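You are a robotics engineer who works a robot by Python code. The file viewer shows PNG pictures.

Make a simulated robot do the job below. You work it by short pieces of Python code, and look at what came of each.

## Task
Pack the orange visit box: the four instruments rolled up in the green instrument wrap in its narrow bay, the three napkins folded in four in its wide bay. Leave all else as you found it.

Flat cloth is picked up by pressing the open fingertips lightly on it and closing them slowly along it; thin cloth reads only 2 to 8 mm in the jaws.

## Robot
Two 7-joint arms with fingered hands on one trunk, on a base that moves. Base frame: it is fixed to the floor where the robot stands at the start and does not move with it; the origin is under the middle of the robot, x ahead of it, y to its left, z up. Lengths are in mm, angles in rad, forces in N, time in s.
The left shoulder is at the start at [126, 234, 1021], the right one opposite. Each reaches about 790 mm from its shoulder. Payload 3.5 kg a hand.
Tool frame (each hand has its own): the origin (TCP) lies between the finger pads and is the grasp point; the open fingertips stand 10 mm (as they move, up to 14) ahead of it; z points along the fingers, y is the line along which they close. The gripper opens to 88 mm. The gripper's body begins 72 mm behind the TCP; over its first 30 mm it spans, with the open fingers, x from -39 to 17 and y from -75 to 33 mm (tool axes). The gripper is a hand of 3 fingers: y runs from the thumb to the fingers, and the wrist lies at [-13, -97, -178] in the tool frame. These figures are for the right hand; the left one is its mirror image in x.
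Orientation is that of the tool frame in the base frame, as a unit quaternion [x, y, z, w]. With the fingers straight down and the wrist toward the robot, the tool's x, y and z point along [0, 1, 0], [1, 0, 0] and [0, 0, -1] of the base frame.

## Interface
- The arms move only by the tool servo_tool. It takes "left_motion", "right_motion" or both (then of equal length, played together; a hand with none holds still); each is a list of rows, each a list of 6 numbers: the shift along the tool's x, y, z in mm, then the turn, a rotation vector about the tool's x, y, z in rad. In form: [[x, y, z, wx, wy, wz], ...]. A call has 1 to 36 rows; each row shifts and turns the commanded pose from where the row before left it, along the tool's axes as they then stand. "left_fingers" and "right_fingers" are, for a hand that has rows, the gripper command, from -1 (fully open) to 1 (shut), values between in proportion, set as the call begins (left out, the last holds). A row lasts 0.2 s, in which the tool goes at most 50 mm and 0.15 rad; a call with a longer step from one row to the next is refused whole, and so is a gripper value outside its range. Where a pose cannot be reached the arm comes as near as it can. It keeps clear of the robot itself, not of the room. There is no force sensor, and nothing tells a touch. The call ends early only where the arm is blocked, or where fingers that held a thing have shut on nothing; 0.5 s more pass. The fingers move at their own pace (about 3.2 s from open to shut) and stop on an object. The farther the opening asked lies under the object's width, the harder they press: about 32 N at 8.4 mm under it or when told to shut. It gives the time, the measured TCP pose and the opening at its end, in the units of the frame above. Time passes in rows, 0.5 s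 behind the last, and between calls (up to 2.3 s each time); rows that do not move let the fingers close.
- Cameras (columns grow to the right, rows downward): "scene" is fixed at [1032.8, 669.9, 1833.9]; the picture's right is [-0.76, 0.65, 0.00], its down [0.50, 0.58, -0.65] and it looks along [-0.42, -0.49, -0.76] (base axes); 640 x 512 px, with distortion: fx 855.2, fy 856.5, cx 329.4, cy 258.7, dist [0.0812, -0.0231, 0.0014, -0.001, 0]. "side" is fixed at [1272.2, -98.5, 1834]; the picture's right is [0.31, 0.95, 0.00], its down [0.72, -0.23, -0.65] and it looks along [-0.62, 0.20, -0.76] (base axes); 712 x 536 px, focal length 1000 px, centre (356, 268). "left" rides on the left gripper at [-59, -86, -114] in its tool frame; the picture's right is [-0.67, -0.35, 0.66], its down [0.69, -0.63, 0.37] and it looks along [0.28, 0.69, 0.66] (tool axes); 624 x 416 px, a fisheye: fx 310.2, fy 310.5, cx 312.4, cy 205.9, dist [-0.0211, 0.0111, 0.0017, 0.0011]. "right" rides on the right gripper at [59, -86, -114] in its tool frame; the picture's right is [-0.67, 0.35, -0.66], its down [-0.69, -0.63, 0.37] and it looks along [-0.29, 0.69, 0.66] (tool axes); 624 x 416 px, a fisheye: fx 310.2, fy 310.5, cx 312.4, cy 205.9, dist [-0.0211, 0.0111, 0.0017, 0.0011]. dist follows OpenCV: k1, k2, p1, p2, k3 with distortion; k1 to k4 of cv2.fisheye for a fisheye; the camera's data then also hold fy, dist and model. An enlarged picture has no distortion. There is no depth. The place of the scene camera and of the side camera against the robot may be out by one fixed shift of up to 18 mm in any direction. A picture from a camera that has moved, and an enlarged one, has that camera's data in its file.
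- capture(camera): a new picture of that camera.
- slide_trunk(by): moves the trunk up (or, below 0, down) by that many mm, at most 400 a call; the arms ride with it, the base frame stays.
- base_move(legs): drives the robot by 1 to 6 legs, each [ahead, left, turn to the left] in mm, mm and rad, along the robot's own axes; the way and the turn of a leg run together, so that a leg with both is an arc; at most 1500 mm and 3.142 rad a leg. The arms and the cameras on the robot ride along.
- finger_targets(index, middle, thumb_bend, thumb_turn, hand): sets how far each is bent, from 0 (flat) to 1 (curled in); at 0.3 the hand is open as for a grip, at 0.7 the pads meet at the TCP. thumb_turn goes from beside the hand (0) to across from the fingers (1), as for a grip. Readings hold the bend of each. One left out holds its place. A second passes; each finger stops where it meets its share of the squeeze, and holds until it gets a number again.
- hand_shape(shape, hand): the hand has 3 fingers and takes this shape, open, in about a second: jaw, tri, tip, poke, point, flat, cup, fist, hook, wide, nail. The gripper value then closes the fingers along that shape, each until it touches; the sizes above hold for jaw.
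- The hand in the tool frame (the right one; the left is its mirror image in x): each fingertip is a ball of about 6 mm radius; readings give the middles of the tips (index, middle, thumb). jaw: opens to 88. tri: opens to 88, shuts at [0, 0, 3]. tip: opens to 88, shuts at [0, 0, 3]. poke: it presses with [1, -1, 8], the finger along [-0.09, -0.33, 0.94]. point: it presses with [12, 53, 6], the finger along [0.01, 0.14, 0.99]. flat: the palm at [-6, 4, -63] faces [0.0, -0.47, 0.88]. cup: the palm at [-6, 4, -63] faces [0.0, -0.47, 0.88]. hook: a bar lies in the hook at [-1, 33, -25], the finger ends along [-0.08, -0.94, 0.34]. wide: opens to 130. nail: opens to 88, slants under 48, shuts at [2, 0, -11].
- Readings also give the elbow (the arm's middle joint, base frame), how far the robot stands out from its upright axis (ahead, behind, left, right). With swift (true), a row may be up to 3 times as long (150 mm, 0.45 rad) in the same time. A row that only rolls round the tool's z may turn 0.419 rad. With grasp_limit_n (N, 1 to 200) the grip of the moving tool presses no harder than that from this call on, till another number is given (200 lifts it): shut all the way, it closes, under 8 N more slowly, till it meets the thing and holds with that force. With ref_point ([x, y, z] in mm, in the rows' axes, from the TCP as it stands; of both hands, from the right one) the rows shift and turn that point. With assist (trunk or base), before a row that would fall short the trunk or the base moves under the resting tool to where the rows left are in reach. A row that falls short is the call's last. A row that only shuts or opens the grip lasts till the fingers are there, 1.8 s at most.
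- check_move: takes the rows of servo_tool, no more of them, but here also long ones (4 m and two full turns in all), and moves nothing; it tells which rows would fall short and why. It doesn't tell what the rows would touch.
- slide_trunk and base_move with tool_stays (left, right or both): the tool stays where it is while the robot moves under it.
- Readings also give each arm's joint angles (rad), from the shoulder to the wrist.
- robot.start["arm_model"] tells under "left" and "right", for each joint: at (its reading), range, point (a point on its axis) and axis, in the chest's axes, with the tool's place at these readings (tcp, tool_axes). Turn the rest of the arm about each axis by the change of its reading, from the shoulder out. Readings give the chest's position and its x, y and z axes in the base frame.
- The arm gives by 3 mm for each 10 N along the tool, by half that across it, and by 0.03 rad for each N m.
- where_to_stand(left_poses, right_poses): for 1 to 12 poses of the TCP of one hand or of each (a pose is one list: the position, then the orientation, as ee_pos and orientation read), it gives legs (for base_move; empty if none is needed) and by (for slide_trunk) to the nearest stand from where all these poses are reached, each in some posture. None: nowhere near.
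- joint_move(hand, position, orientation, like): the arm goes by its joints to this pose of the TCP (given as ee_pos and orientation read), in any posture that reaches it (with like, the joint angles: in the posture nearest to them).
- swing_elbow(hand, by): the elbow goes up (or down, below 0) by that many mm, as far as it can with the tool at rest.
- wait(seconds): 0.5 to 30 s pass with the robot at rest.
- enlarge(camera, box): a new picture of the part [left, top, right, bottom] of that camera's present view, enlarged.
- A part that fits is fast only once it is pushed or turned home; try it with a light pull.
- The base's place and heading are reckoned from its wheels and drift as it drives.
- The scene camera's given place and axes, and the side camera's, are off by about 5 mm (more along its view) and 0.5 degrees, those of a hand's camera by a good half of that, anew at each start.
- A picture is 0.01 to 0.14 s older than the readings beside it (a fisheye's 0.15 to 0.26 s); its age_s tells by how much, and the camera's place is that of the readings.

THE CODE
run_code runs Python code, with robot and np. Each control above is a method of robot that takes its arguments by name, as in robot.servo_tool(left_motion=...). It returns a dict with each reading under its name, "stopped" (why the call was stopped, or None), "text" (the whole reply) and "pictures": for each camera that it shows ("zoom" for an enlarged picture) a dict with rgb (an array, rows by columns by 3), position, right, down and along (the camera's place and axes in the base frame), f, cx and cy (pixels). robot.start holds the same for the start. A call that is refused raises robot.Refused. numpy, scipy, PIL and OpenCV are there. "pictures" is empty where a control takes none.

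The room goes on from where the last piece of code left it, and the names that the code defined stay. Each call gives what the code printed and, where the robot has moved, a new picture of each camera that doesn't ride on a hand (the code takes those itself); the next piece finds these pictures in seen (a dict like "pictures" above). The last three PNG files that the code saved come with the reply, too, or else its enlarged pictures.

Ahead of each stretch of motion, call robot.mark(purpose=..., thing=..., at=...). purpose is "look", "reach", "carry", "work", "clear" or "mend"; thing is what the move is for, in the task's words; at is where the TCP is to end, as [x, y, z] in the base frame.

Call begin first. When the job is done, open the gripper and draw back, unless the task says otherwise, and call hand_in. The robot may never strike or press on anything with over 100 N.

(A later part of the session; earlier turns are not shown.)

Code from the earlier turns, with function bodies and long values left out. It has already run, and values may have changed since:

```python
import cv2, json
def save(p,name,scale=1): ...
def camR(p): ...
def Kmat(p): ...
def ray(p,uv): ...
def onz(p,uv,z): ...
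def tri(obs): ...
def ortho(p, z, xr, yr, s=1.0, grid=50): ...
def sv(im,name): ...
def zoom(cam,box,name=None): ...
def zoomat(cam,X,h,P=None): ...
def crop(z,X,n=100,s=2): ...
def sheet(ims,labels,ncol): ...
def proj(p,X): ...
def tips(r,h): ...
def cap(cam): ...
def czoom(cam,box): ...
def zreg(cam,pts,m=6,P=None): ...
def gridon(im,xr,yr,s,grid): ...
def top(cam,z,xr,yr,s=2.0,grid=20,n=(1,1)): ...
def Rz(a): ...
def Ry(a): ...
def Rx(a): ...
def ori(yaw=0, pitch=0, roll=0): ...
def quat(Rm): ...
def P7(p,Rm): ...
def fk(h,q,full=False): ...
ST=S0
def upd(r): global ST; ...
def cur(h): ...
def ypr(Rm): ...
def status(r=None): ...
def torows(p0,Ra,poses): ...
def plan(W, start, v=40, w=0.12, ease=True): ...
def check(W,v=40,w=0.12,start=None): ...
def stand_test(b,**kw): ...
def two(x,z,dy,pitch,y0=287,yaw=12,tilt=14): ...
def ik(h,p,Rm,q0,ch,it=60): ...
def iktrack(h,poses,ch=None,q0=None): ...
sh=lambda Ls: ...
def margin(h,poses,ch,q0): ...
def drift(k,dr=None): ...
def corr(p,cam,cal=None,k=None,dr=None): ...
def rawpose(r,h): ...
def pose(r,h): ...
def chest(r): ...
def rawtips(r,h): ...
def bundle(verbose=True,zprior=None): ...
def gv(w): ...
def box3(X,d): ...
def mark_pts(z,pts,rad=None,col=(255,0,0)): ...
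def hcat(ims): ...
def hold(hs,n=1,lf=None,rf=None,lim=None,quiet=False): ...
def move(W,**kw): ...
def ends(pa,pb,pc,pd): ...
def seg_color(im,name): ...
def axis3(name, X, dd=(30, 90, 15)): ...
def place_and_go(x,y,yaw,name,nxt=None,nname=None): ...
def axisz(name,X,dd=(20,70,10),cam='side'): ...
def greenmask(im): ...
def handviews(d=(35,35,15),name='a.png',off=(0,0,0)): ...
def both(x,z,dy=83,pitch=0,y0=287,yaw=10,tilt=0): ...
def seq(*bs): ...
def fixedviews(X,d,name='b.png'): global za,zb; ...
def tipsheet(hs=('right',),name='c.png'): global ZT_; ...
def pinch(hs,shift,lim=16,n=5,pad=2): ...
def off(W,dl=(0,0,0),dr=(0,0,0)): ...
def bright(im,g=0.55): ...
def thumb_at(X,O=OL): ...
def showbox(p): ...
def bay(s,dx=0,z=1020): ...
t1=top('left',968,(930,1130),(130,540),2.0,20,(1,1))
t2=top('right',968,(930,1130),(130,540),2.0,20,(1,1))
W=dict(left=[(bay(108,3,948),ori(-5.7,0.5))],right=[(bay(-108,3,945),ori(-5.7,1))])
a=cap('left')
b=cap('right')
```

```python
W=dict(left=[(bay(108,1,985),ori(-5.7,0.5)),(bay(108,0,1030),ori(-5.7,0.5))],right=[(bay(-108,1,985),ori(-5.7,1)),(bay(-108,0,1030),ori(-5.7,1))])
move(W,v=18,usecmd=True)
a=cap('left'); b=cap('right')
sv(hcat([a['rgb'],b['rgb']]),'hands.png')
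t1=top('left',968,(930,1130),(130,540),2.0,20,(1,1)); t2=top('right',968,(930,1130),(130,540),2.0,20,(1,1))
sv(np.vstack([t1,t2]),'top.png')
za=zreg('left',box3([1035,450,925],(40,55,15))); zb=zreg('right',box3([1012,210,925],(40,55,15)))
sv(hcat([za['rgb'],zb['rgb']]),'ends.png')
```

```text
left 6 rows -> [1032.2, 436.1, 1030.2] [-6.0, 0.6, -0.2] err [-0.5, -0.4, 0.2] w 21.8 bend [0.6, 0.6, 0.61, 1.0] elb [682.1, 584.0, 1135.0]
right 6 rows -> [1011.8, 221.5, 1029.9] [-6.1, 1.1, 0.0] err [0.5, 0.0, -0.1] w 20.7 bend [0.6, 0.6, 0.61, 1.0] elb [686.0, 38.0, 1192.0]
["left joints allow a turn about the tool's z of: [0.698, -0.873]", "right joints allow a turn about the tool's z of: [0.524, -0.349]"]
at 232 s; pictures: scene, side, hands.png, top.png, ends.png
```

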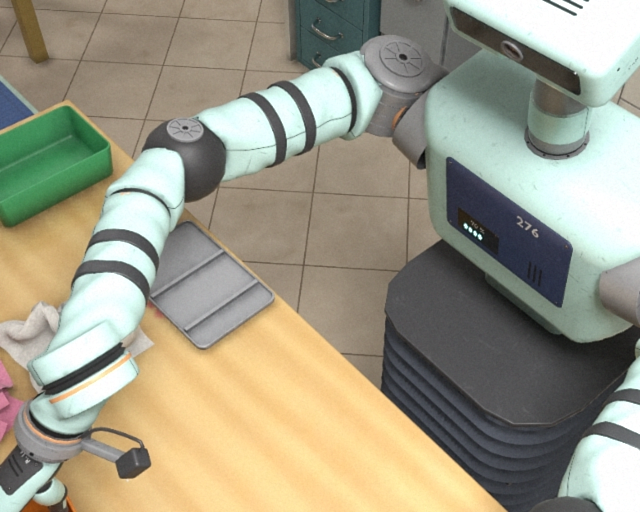

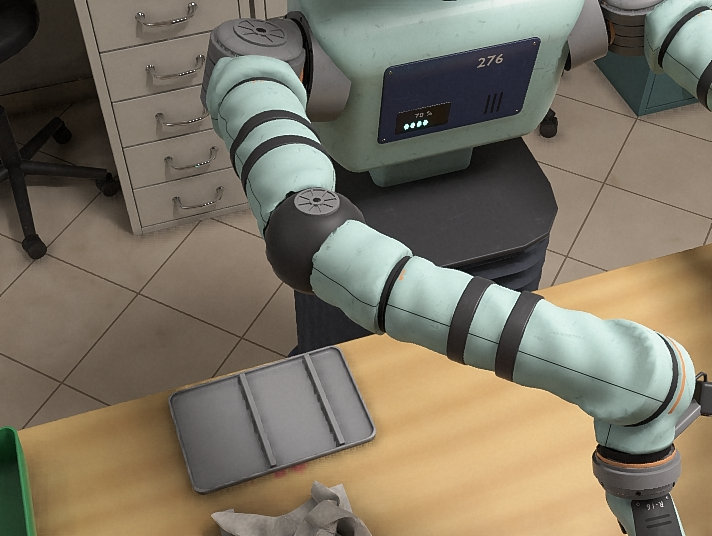

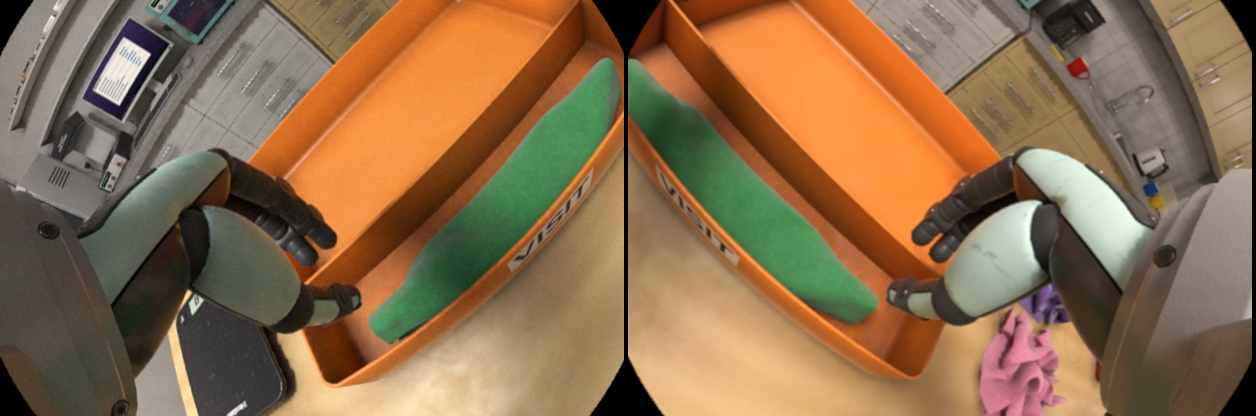

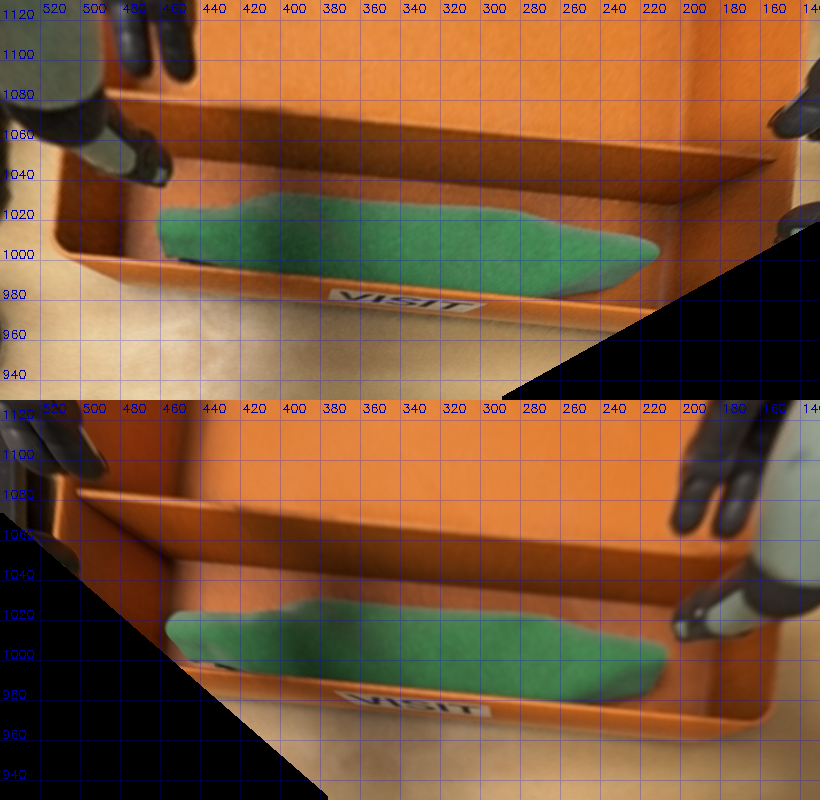

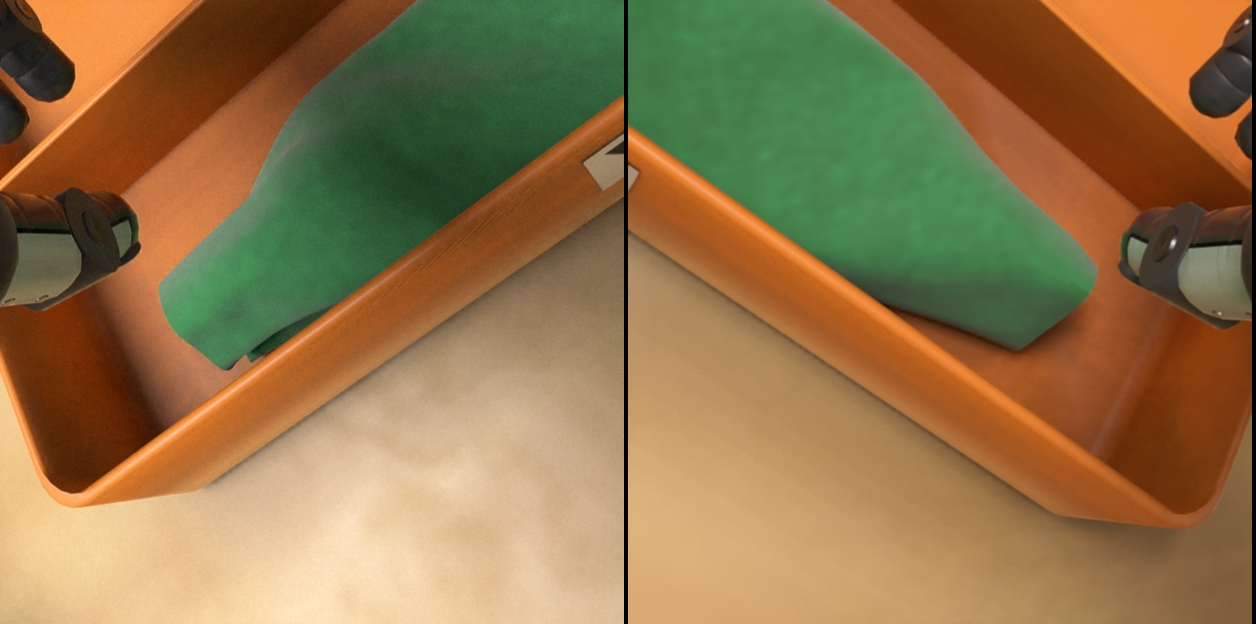

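```python
am=robot.start['arm_model']
for h in am:
    try: print(h,[(round(j['at'],2),np.round(j['range'],2).tolist()) for j in am[h]['joints']])
    except Exception as e: print(h,am[h])
W=dict(left=[(np.array([900,300,1040.]),ori(-15,0)),(np.array([770,90,1010.]),ori(-30,0)),(np.array([785,20,921.]),ori(-30,2))],
       right=[(np.array([900,80,1040.]),ori(5,0)),(np.array([750,-80,1010.]),ori(20,0)),(np.array([780,-85,921.]),ori(25,2))])
move(W,chk=True)
```

```text
left {'at': [1.60186, 1.75109, -0.45553, 2.03331, 2.40122, -2.0628, 1.48999], 'range': [[-1.15192, 2.96706], [-0.40143, 2.56563], [-2.56563, 2.56563], [0.03491, 2.51327], [-2.86234, 2.86234], [-2.86234, 2.86234], [-3.00197, 3.00197]], 'point': [[35.6, 172.2, 0.4], [55.4, 233.5, 20.1], [66.0, 319.1, 47.0], [102.6, 509.5, 134.6], [139.2, 465.0, 211.3], [199.5, 327.2, 334.4], [244.8, 327.2, 303.2]], 'axis': [[0.0014, -0.9551, -0.2962], [-0.0348, -0.2961, 0.9545], [-0.1179, -0.9472, -0.2981], [0.9065, 0.0199, -0.4216], [-0.3101, 0.709, -0.6334], [-0.9019, -0.0699, -0.4263], [-0.8231, 0.0005, 0.5679]], 'slides': [False, False, False, False, False, False, False], 'tcp': [347.5, 314.4, 196.3], 'tool_axes': [[0.0003, 1.0, -0.0005], [0.9489, -0.0001, 0.3156], [0.3156, -0.0006, -0.9489]]}
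right {'at': [2.44241, 1.11858, -1.38195, 1.7291, -2.12808, 1.88827, -2.59234], 'range': [[-1.15192, 2.96706], [-0.40143, 2.56563], [-2.56563, 2.56563], [0.03491, 2.51327], [-2.86234, 2.86234], [-2.86234, 2.86234], [-3.00197, 3.00197]], 'point': [[35.6, -173.8, 0.1], [48.3, -230.8, 33.7], [87.8, -279.9, 98.5], [189.0, -370.3, 262.3], [225.2, -298.3, 314.5], [272.4, -120.7, 377.7], [317.7, -120.6, 346.4]], 'axis': [[-0.001, -0.9556, 0.2948], [0.7679, -0.1896, -0.6119], [0.4369, -0.5435, 0.7167], [-0.8422, 0.0327, 0.5382], [0.2432, 0.9139, 0.3249], [0.1536, 0.7395, -0.6555], [0.8223, 0.0012, -0.569]], 'slides': [False, False, False, False, False, False, False], 'tcp': [420.3, -107.7, 239.3], 'tool_axes': [[-0.0006, 1.0, 0.0011], [0.9493, 0.0003, 0.3143], [0.3143, 0.0013, -0.9493]]}
15 rows; right hand would fall short: row 11, 12 (row 11: joint 7 at its end (1 is at the shoulder); short by 12.0 mm and 0.017 rad; another posture of the arm reaches the last pose; with assist the robot looks for a place from which the rows are in reach)
left fingertips at the last pose, as now bent (base frame): [[796.0, 8.0, 915.0], [803.0, 20.0, 915.0], [768.0, 29.0, 916.0]]
right fingertips at the last pose, as now bent (base frame): [[790.0, -73.0, 918.0], [796.0, -85.0, 919.0], [760.0, -92.0, 920.0]]
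at 232 s; pictures: scene, side
```

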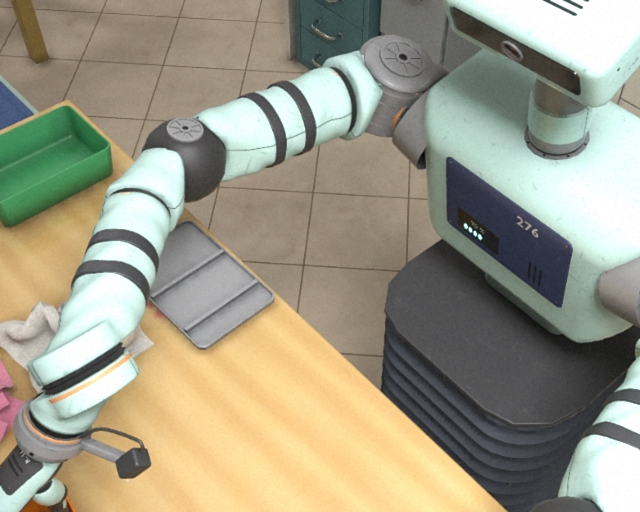

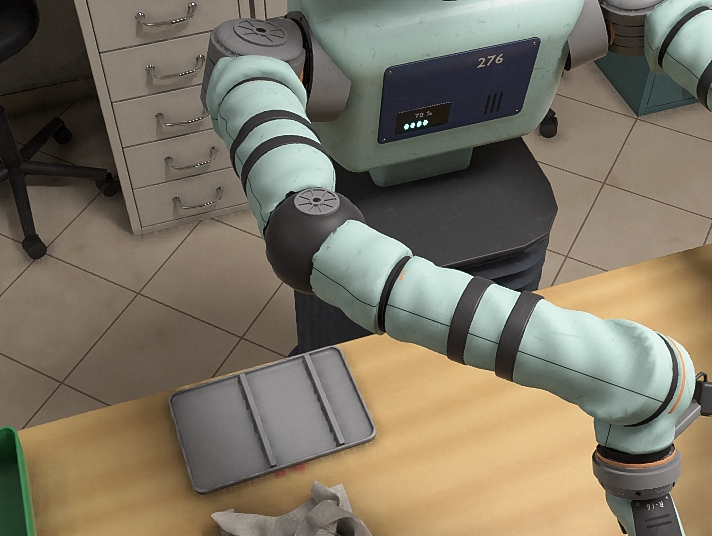

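```python
NP={}
NP['r0']=cap('right'); 
robot.mark(purpose='reach',thing='white napkin',at=[785,20,921])
W=dict(left=[(np.array([930,330,1040.]),ori(-15,0))],right=[(np.array([935,60,1045.]),ori(0,0))])
move(W,v=35,lf=gv(32),rf=gv(32),lim=7)
NP['r1']=cap('right')
NP['w1']=zreg('right',box3([850,-35,925],(95,85,10)))
NP['p1']=zreg('right',box3([1005,-35,925],(95,85,10)))
NP['u1']=zreg('right',box3([1150,-35,925],(95,85,10)))
sv(hcat([NP['w1']['rgb'],NP['p1']['rgb']]),'a.png'); sv(hcat([NP['u1']['rgb'],NP['r1']['rgb']]),'b.png')
```

```text
left 7 rows -> [930.7, 328.9, 1039.5] [-14.4, -0.1, 0.1] err [0.7, -1.1, -0.5] w 30.3 bend [0.56, 0.55, 0.56, 1.0] elb [680.0, 594.0, 1129.0]
right 7 rows -> [935.2, 60.0, 1045.7] [0.1, 0.1, -0.2] err [0.2, 0.0, 0.7] w 29.2 bend [0.55, 0.56, 0.56, 1.0] elb [615.0, -140.0, 1202.0]
["left joints allow a turn about the tool's z of: [1.571, -1.571]", "right joints allow a turn about the tool's z of: [1.92, -0.349]"]
at 235 s; pictures: scene, side, a.png, b.png
```

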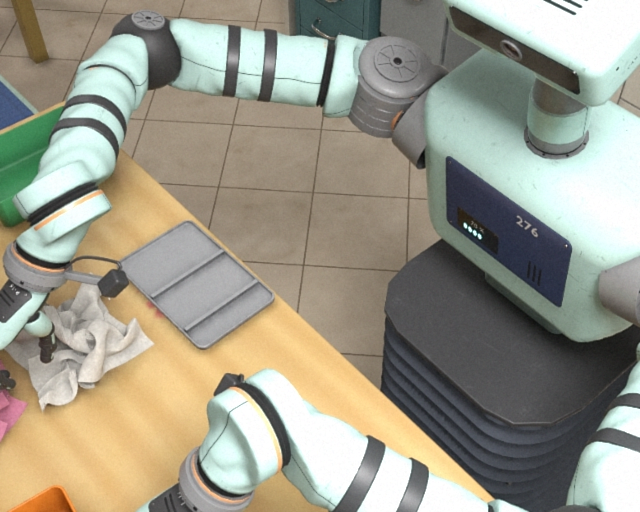

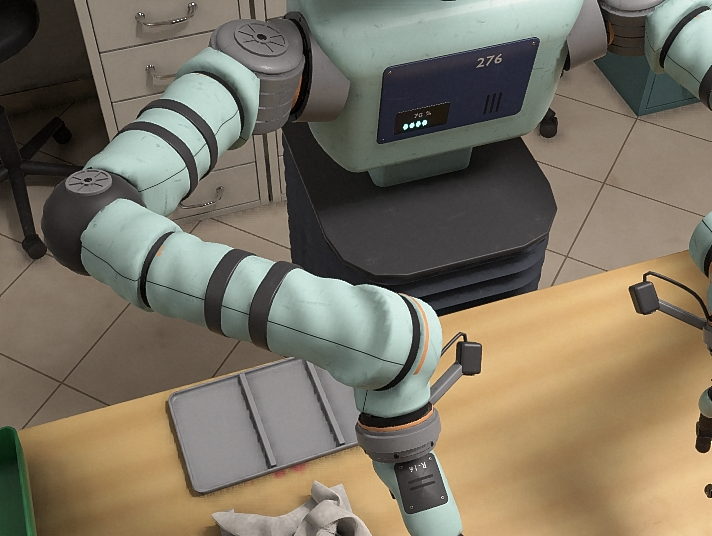

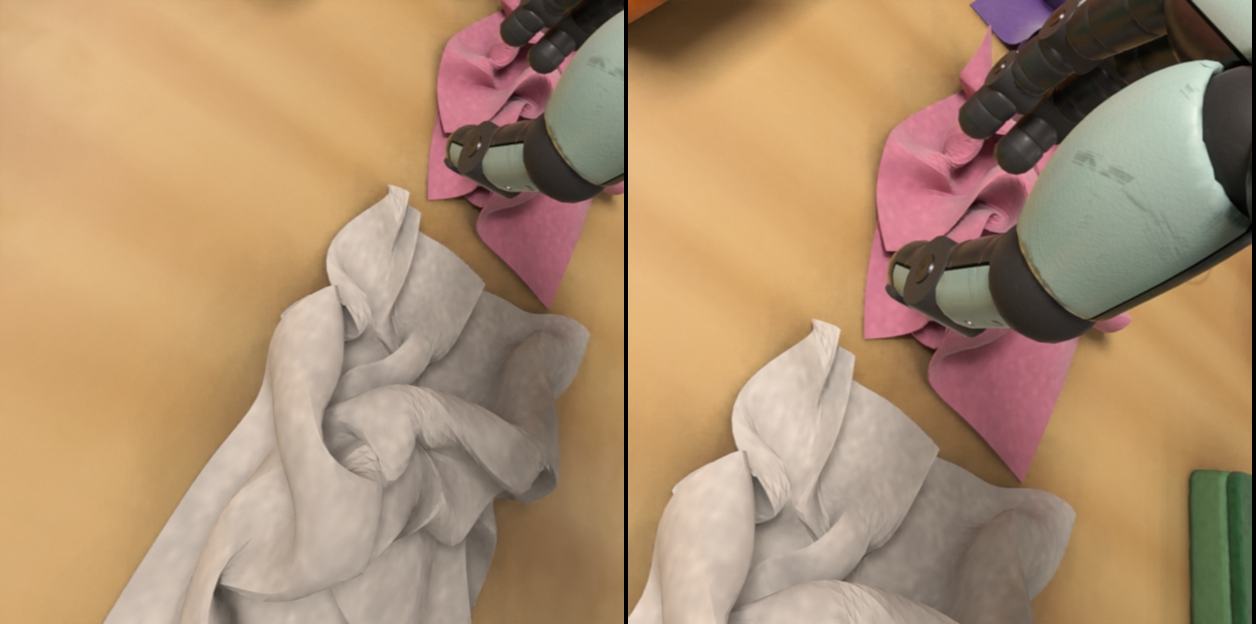

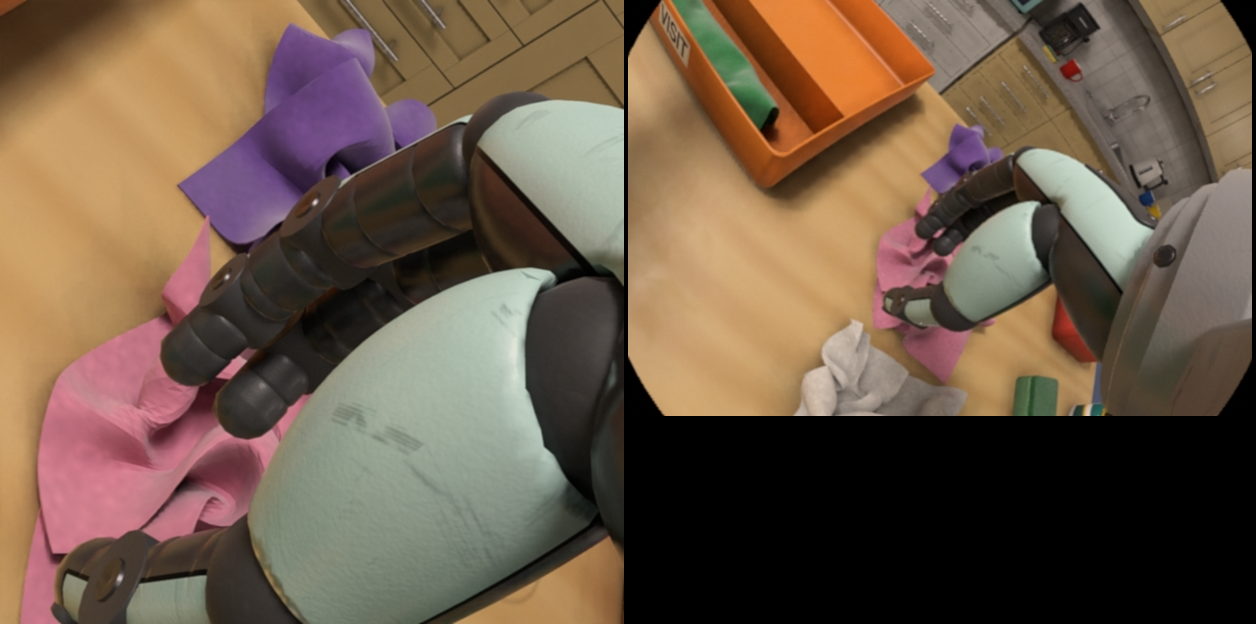

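```python
fixedviews([810,-35,920],(50,85,15),'fx.png')
za1,zb1=za,zb
fixedviews([785,-85,920],(30,30,10),'fx2.png')
```

```text
at 235 s; pictures: fx.png, fx2.png
```

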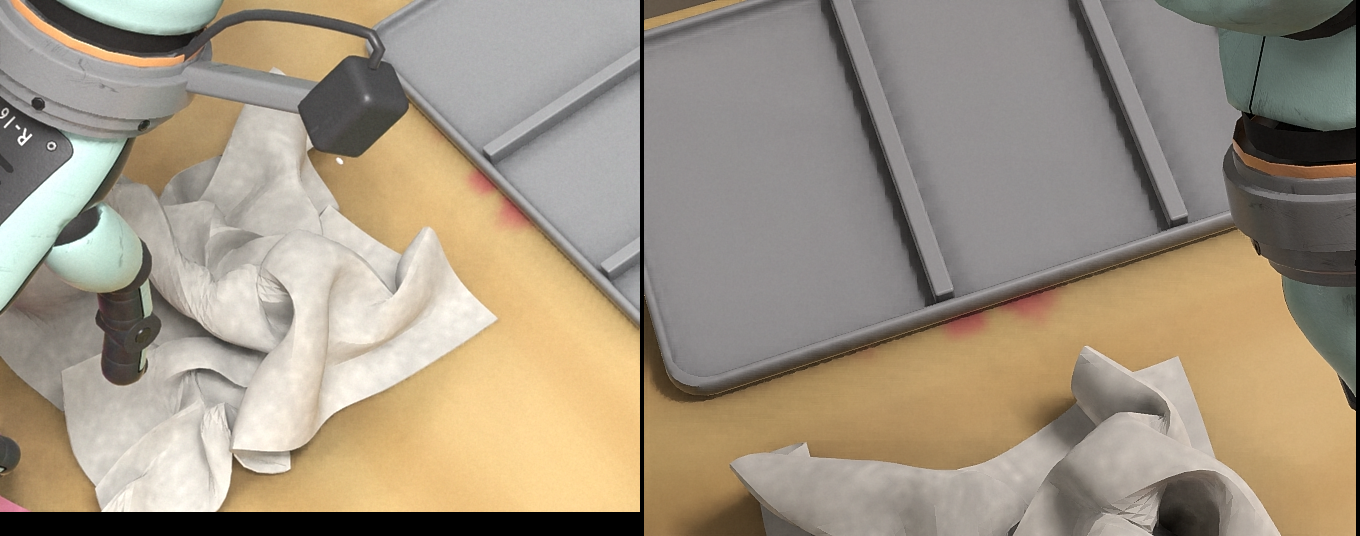

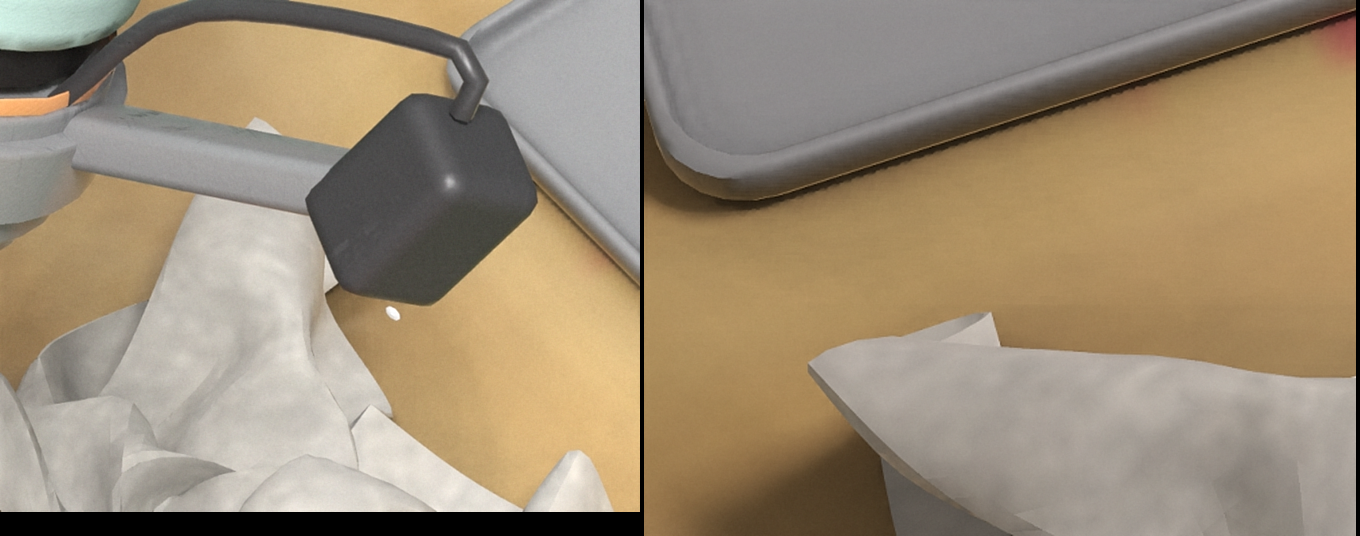

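```python
W=dict(left=[(np.array([820,190,1025.]),ori(-28,0)),(np.array([765,75,985.]),ori(-40,0))],
       right=[(np.array([830,-35,1030.]),ori(2,0)),(np.array([745,-115,985.]),ori(3,0))])
move(W,chk=True)
```

```text
9 rows; every row is in reach
left fingertips at the last pose, as now bent (base frame): [[773.0, 60.0, 981.0], [782.0, 70.0, 981.0], [742.0, 93.0, 981.0]]
right fingertips at the last pose, as now bent (base frame): [[763.0, -108.0, 980.0], [764.0, -122.0, 981.0], [718.0, -115.0, 981.0]]
at 235 s; pictures: scene, side
```

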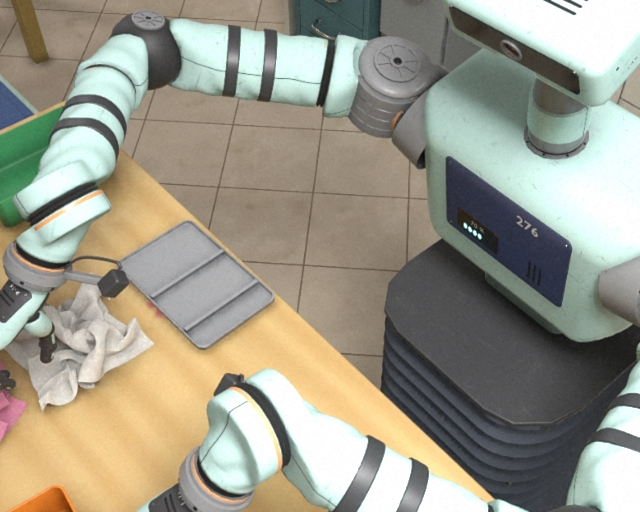

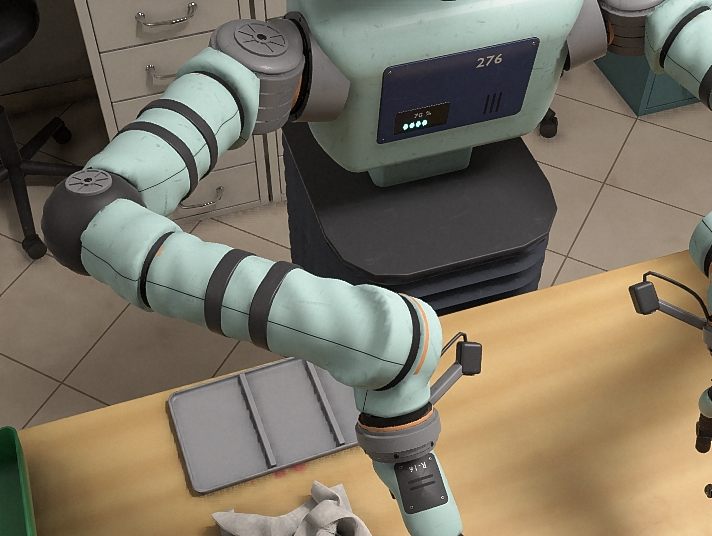

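```python
move(W,v=35)
NP['r2']=cap('right'); NP['l2']=cap('left')
NP['p2']=zreg('right',box3([1060,-35,925],(140,85,10)))
ra=zreg('right',box3([790,-75,922],(35,40,12))); la=zreg('left',box3([800,-30,922],(50,80,12)))
sv(hcat([la['rgb'],ra['rgb']]),'a.png')
fixedviews([790,-75,920],(35,40,12),'fx2.png')
sv(hcat([NP['l2']['rgb'],NP['r2']['rgb']]),'hands.png')
```

```text
left 10 rows -> [763.7, 75.7, 984.1] [-40.4, 0.1, 0.0] err [-1.3, 0.7, -0.9] w 30.3 bend [0.56, 0.55, 0.56, 1.0] elb [676.0, 432.0, 1108.0]
right 10 rows -> [744.1, -115.2, 984.5] [3.1, -0.1, 0.2] err [-0.9, -0.2, -0.5] w 29.2 bend [0.55, 0.56, 0.56, 1.0] elb [384.0, -237.0, 1240.0]
["left joints allow a turn about the tool's z of: [1.571, -0.873]", "right joints allow a turn about the tool's z of: [6.283, -0.175]"]
at 238 s; pictures: scene, side, a.png, fx2.png, hands.png
```

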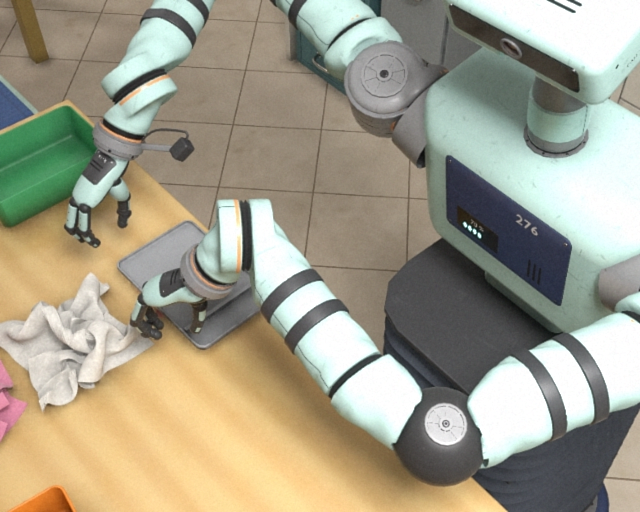

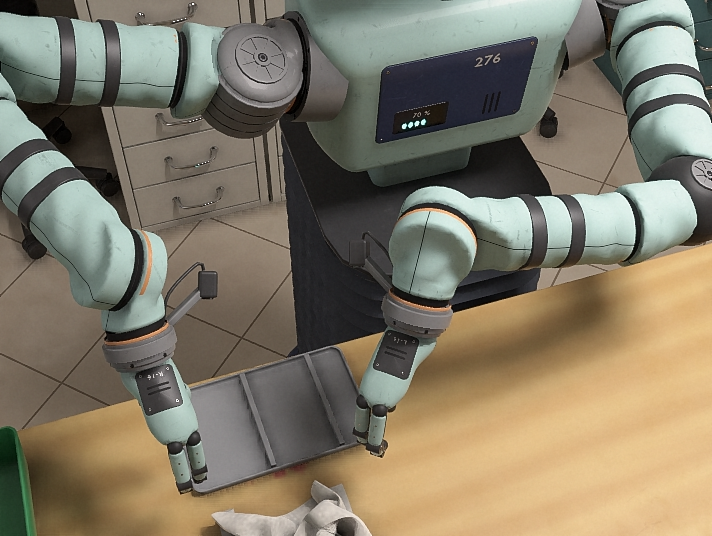

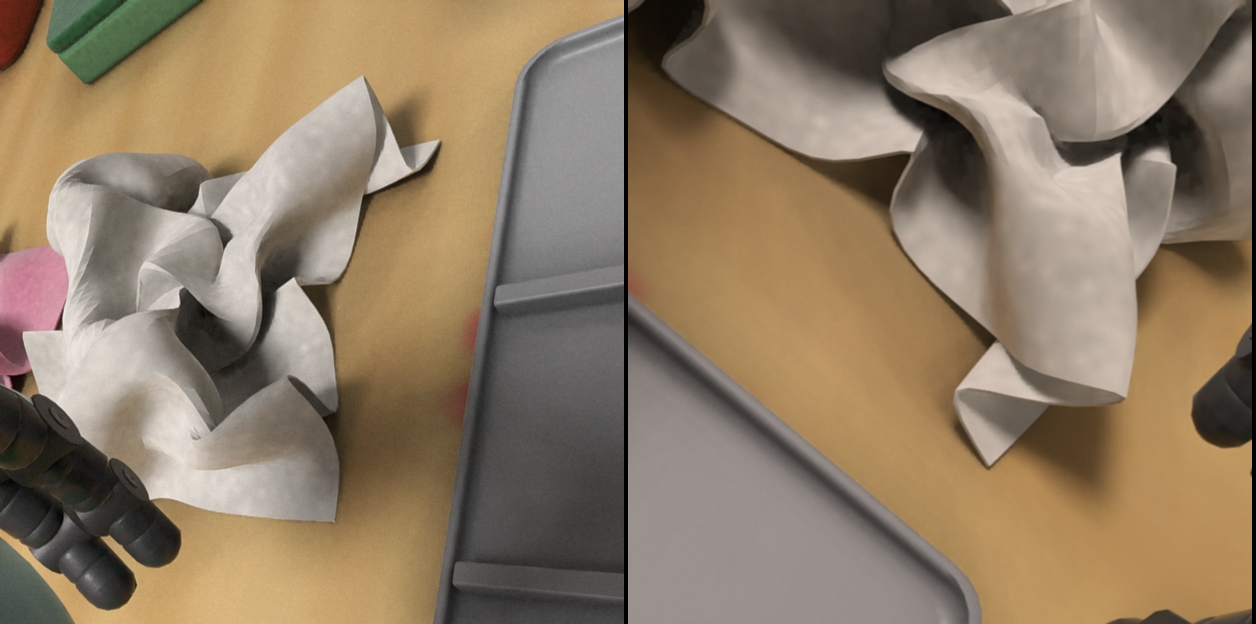

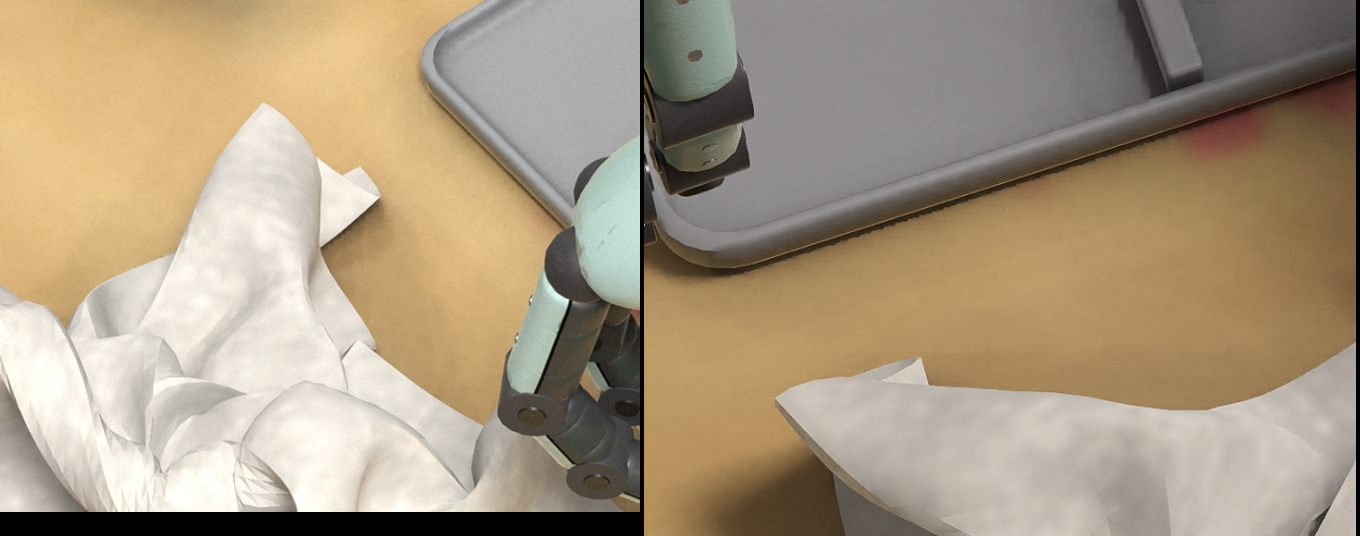

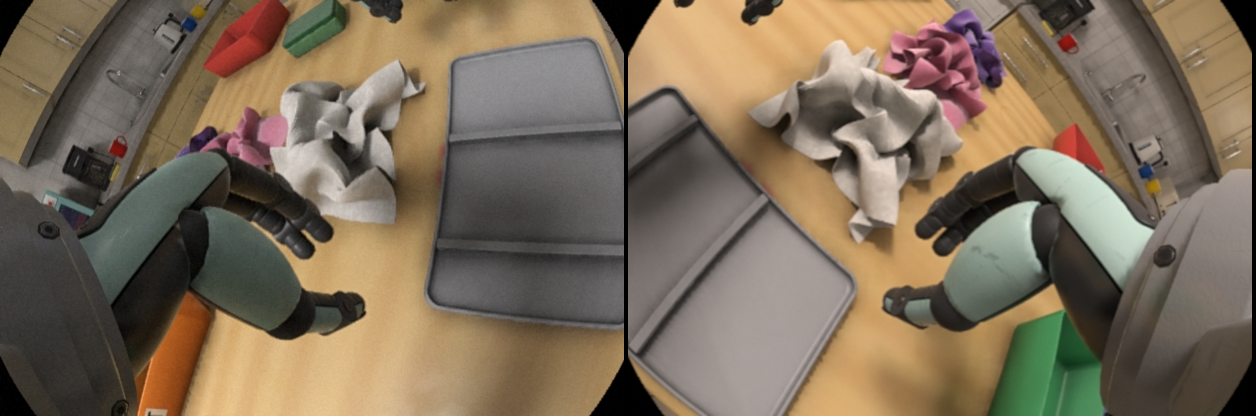

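```python
print('corner',tri([(ra,(989-628,466)),(la,(439,140))]), onz(ra,(989-628,466),911))
print('fold',tri([(ra,(955-628,397)),(za,(380,198)),(zb,(921-644,358))]))
print('apex',tri([(ra,(1126-628,398)),(la,(364,76)),(za,(264,103)),(zb,(776-644,400))]))
print('E1',onz(ra,(1045-628,408),911),'near',onz(ra,(1000-628,343),911),onz(ra,(893-628,215),911))
print('left corner',onz(la,(335,521),911), onz(la,(338,460),911), onz(la,(165,498),911))
t1=top('right',912,(730,850),(-130,50),4.0,10,(2,2)); t2=top('left',912,(730,850),(-130,50),4.0,10,(2,2))
sv(np.vstack([t1,t2]),'top.png')
```

```text
corner (array([771.27, -98.34, 911.62]), [1.1, 1.1]) [[770.42 -98.32 911.  ]]
fold (array([771.93, -83.22, 917.44]), [0.3, 0.4, 0.3])
apex (array([ 784.41, -105.01,  940.25]), [0.2, 1.4, 1.0, 1.2])
E1 [[789.95 -99.46 911.  ]] near [[793.64 -83.   911.  ]] [[797.38 -48.84 911.  ]]
left corner [[777.94  30.2  911.  ]] [[781.6   11.44 911.  ]] [[845.23  27.34 911.  ]]
at 238 s; pictures: top.png
```

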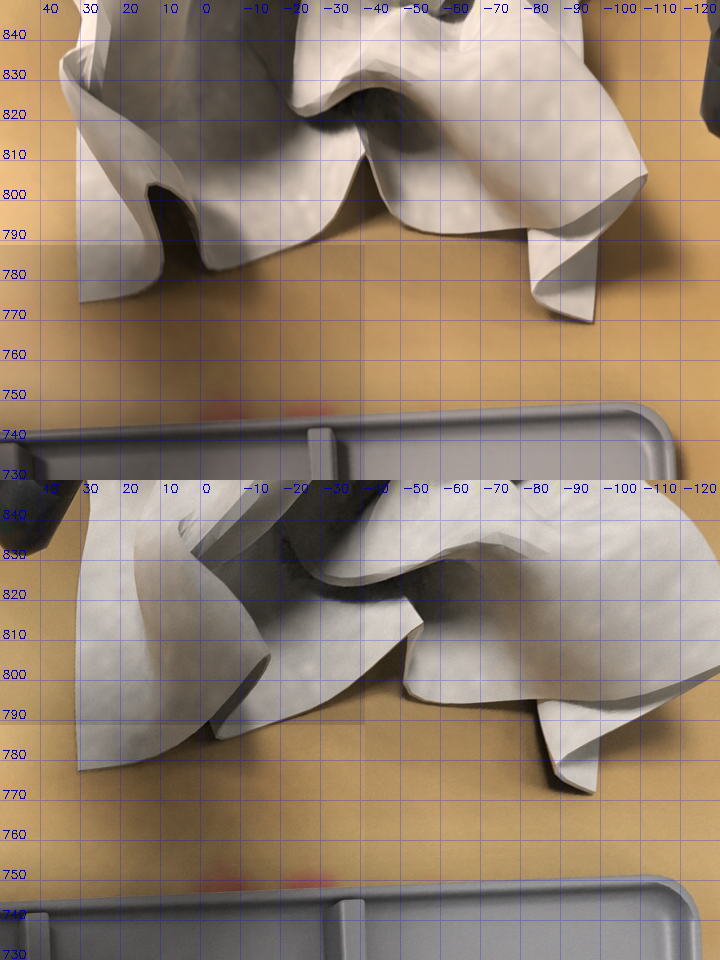

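```python
X=[800,15,920]
la=zreg('left',box3(X,(30,25,10))); ra=zreg('right',box3(X,(30,25,10)))
def ov(p,pts,col=(255,0,0)):
    im=p['rgb'].copy()
    for X in pts:
        u=np.array(proj(p,np.array(X,float))).ravel()
        cv2.circle(im,(int(u[0]),int(u[1])),4,col,1)
    return im
pts=[[x,y,911] for x in (776,796,816) for y in (30,20,10)]
sv(hcat([ov(la,pts),ov(ra,pts)]),'a.png')
za=zreg('scene',box3(X,(30,25,10))); zb=zreg('side',box3(X,(30,25,10)))
sv(hcat([ov(za,pts),ov(zb,pts)]),'b.png')
```

```text
at 238 s; pictures: a.png, b.png
```

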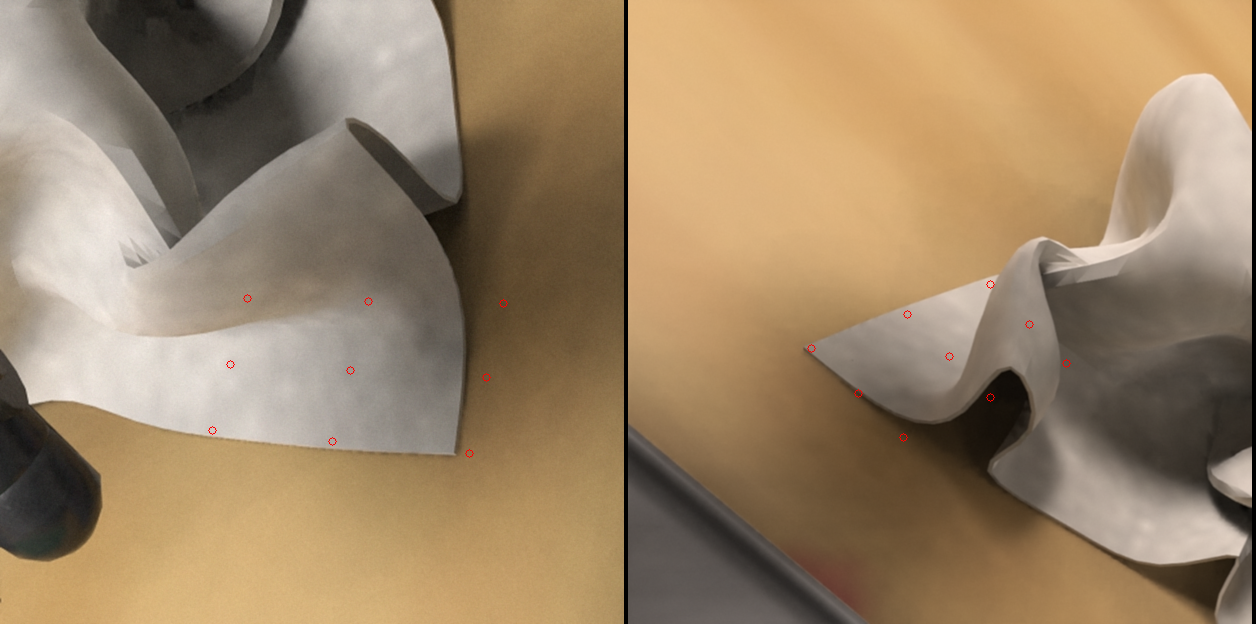

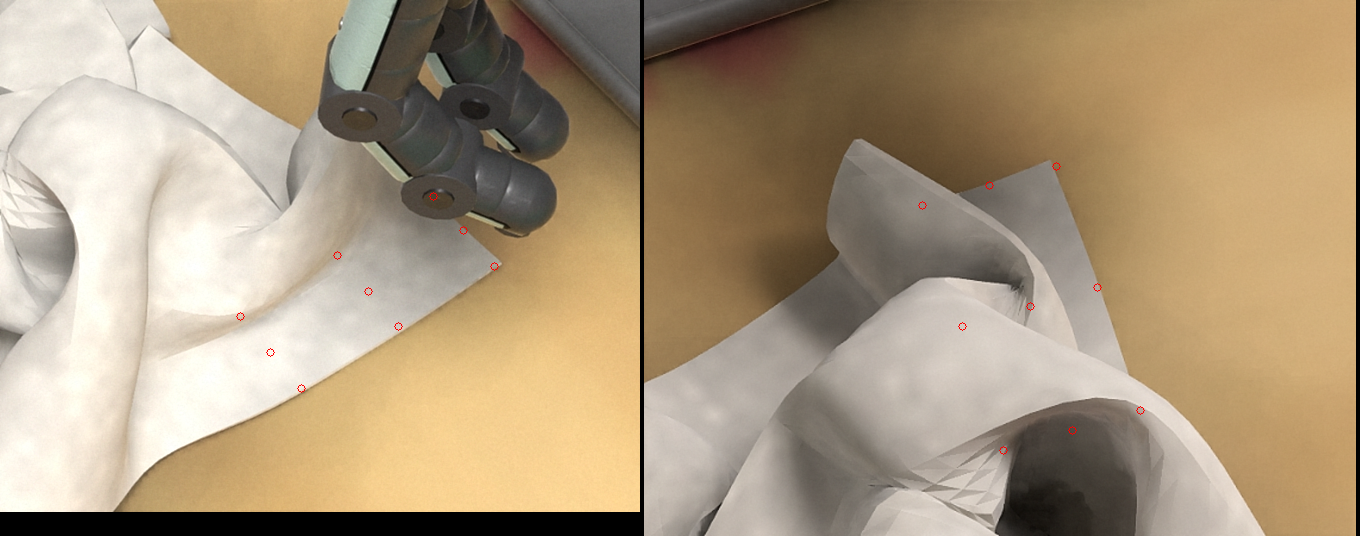

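```python
O=ori(-15,2)
W=dict(left=[(np.array([792,40,950.]),ori(-20,2)),(np.array([798,30,924.]),O),(np.array([797,19,923.]),O)])
move(W,chk=True)
robot.mark(purpose='reach',thing='white napkin, near-left corner',at=[797,19,920])
move(W,v=[25,12,6],lf=gv(28))
la=zreg('left',box3(X,(30,25,10))); ra=zreg('right',box3(X,(30,25,10)))
sv(hcat([ov(la,tips(ST,'left')),ov(ra,tips(ST,'left'))]),'a.png')
fixedviews(X,(30,25,10),'b.png')
```

```text
6 rows; left hand would fall short: row 6 (row 6: the arm would meet the robot's body; short by 13.0 mm and 0.017 rad; no clear posture reaches the last pose from here; it does with the base 0.0 mm ahead and -100.0 to the left; it does with the tool turned by [-0.07, -0.244, 0.0] rad about the base axes; with assist the robot looks for a place from which the rows are in reach)
left fingertips at the last pose, as now bent (base frame): [[814.0, 11.0, 919.0], [817.0, 24.0, 919.0], [771.0, 27.0, 921.0]]
left 9 rows -> [798.2, 32.1, 925.5] [-15.7, 2.1, 0.1] err [1.2, 13.1, 2.5] w 27.9 bend [0.58, 0.57, 0.57, 1.0] elb [639.0, 352.1, 1110.0]
["left hand out of reach, approached as far as the arm can: row 7 (row 7: the arm would meet the robot's body; short by 5.0 mm and 0.017 rad)", "left joints allow a turn about the tool's z of: [1.396, 0.0]"]
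at 239 s; pictures: scene, side, a.png, b.png
```

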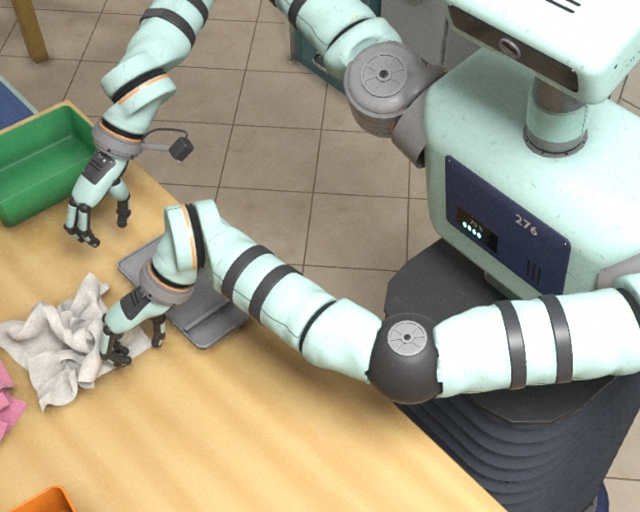

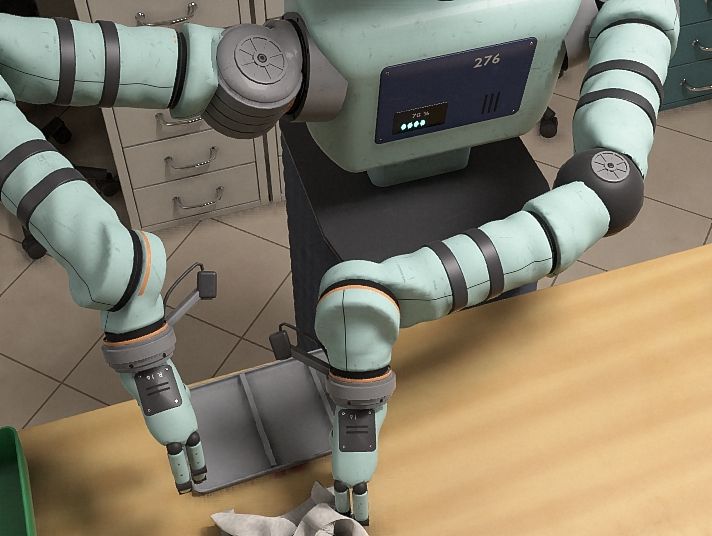

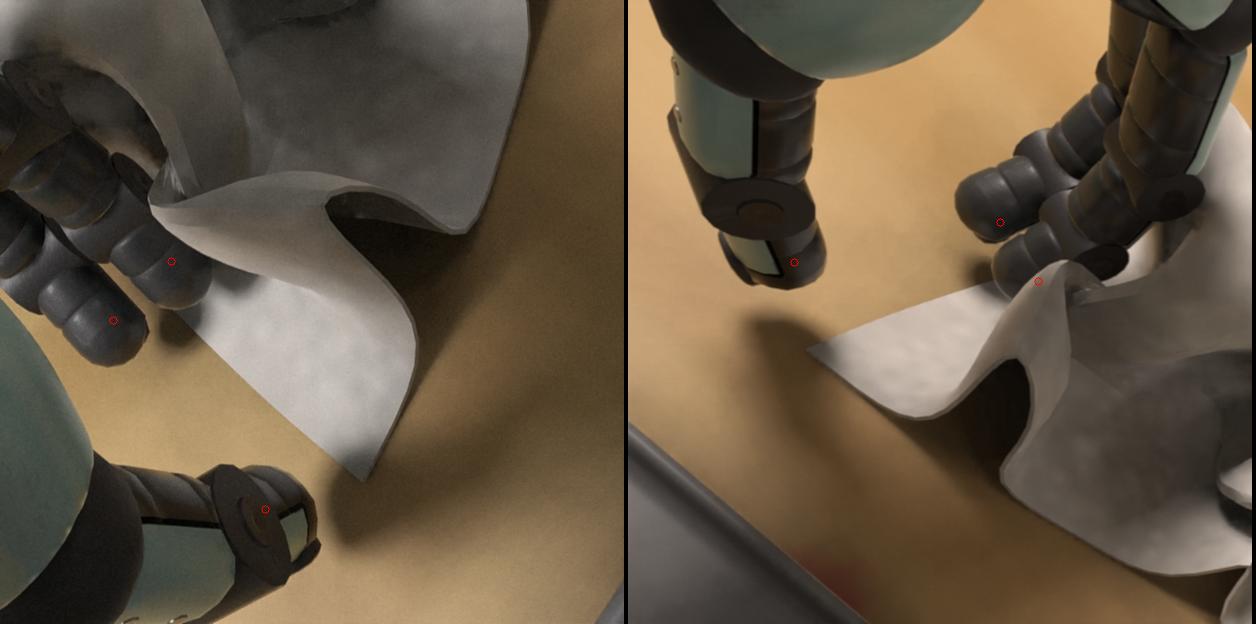

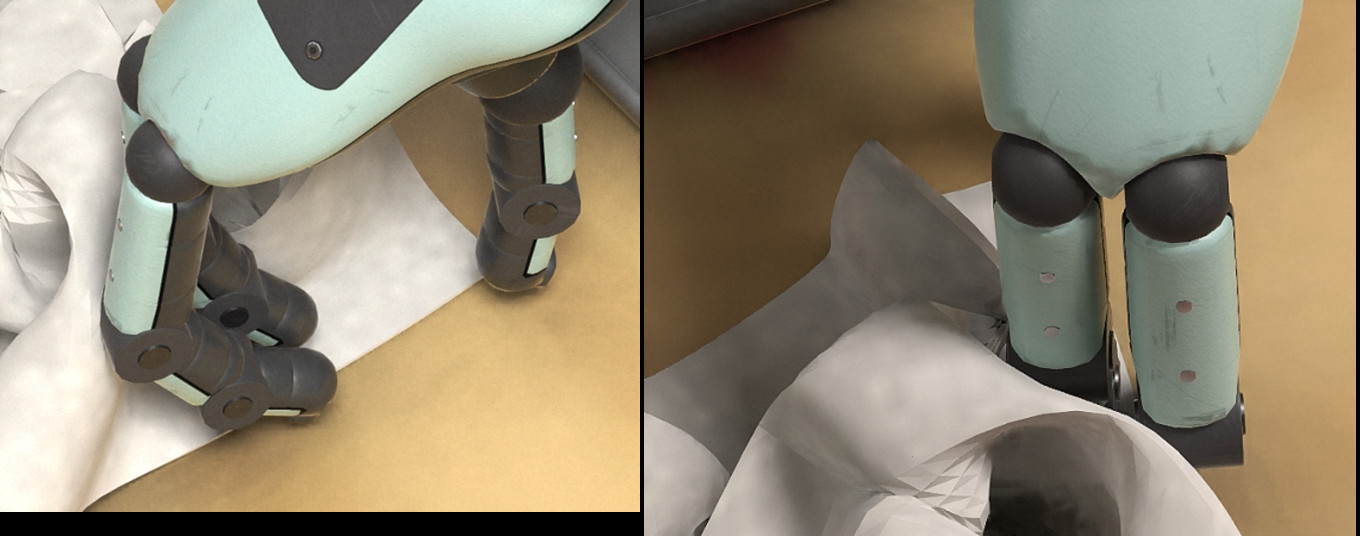

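```python
O=ori(-25,2)
W=dict(left=[(np.array([796.5,21.5,923.]),O)])
move(W,chk=True)
```

```text
2 rows; every row is in reach
left fingertips at the last pose, as now bent (base frame): [[809.0, 10.0, 920.0], [815.0, 23.0, 920.0], [774.0, 32.0, 921.0]]
at 239 s; pictures: scene, side
```

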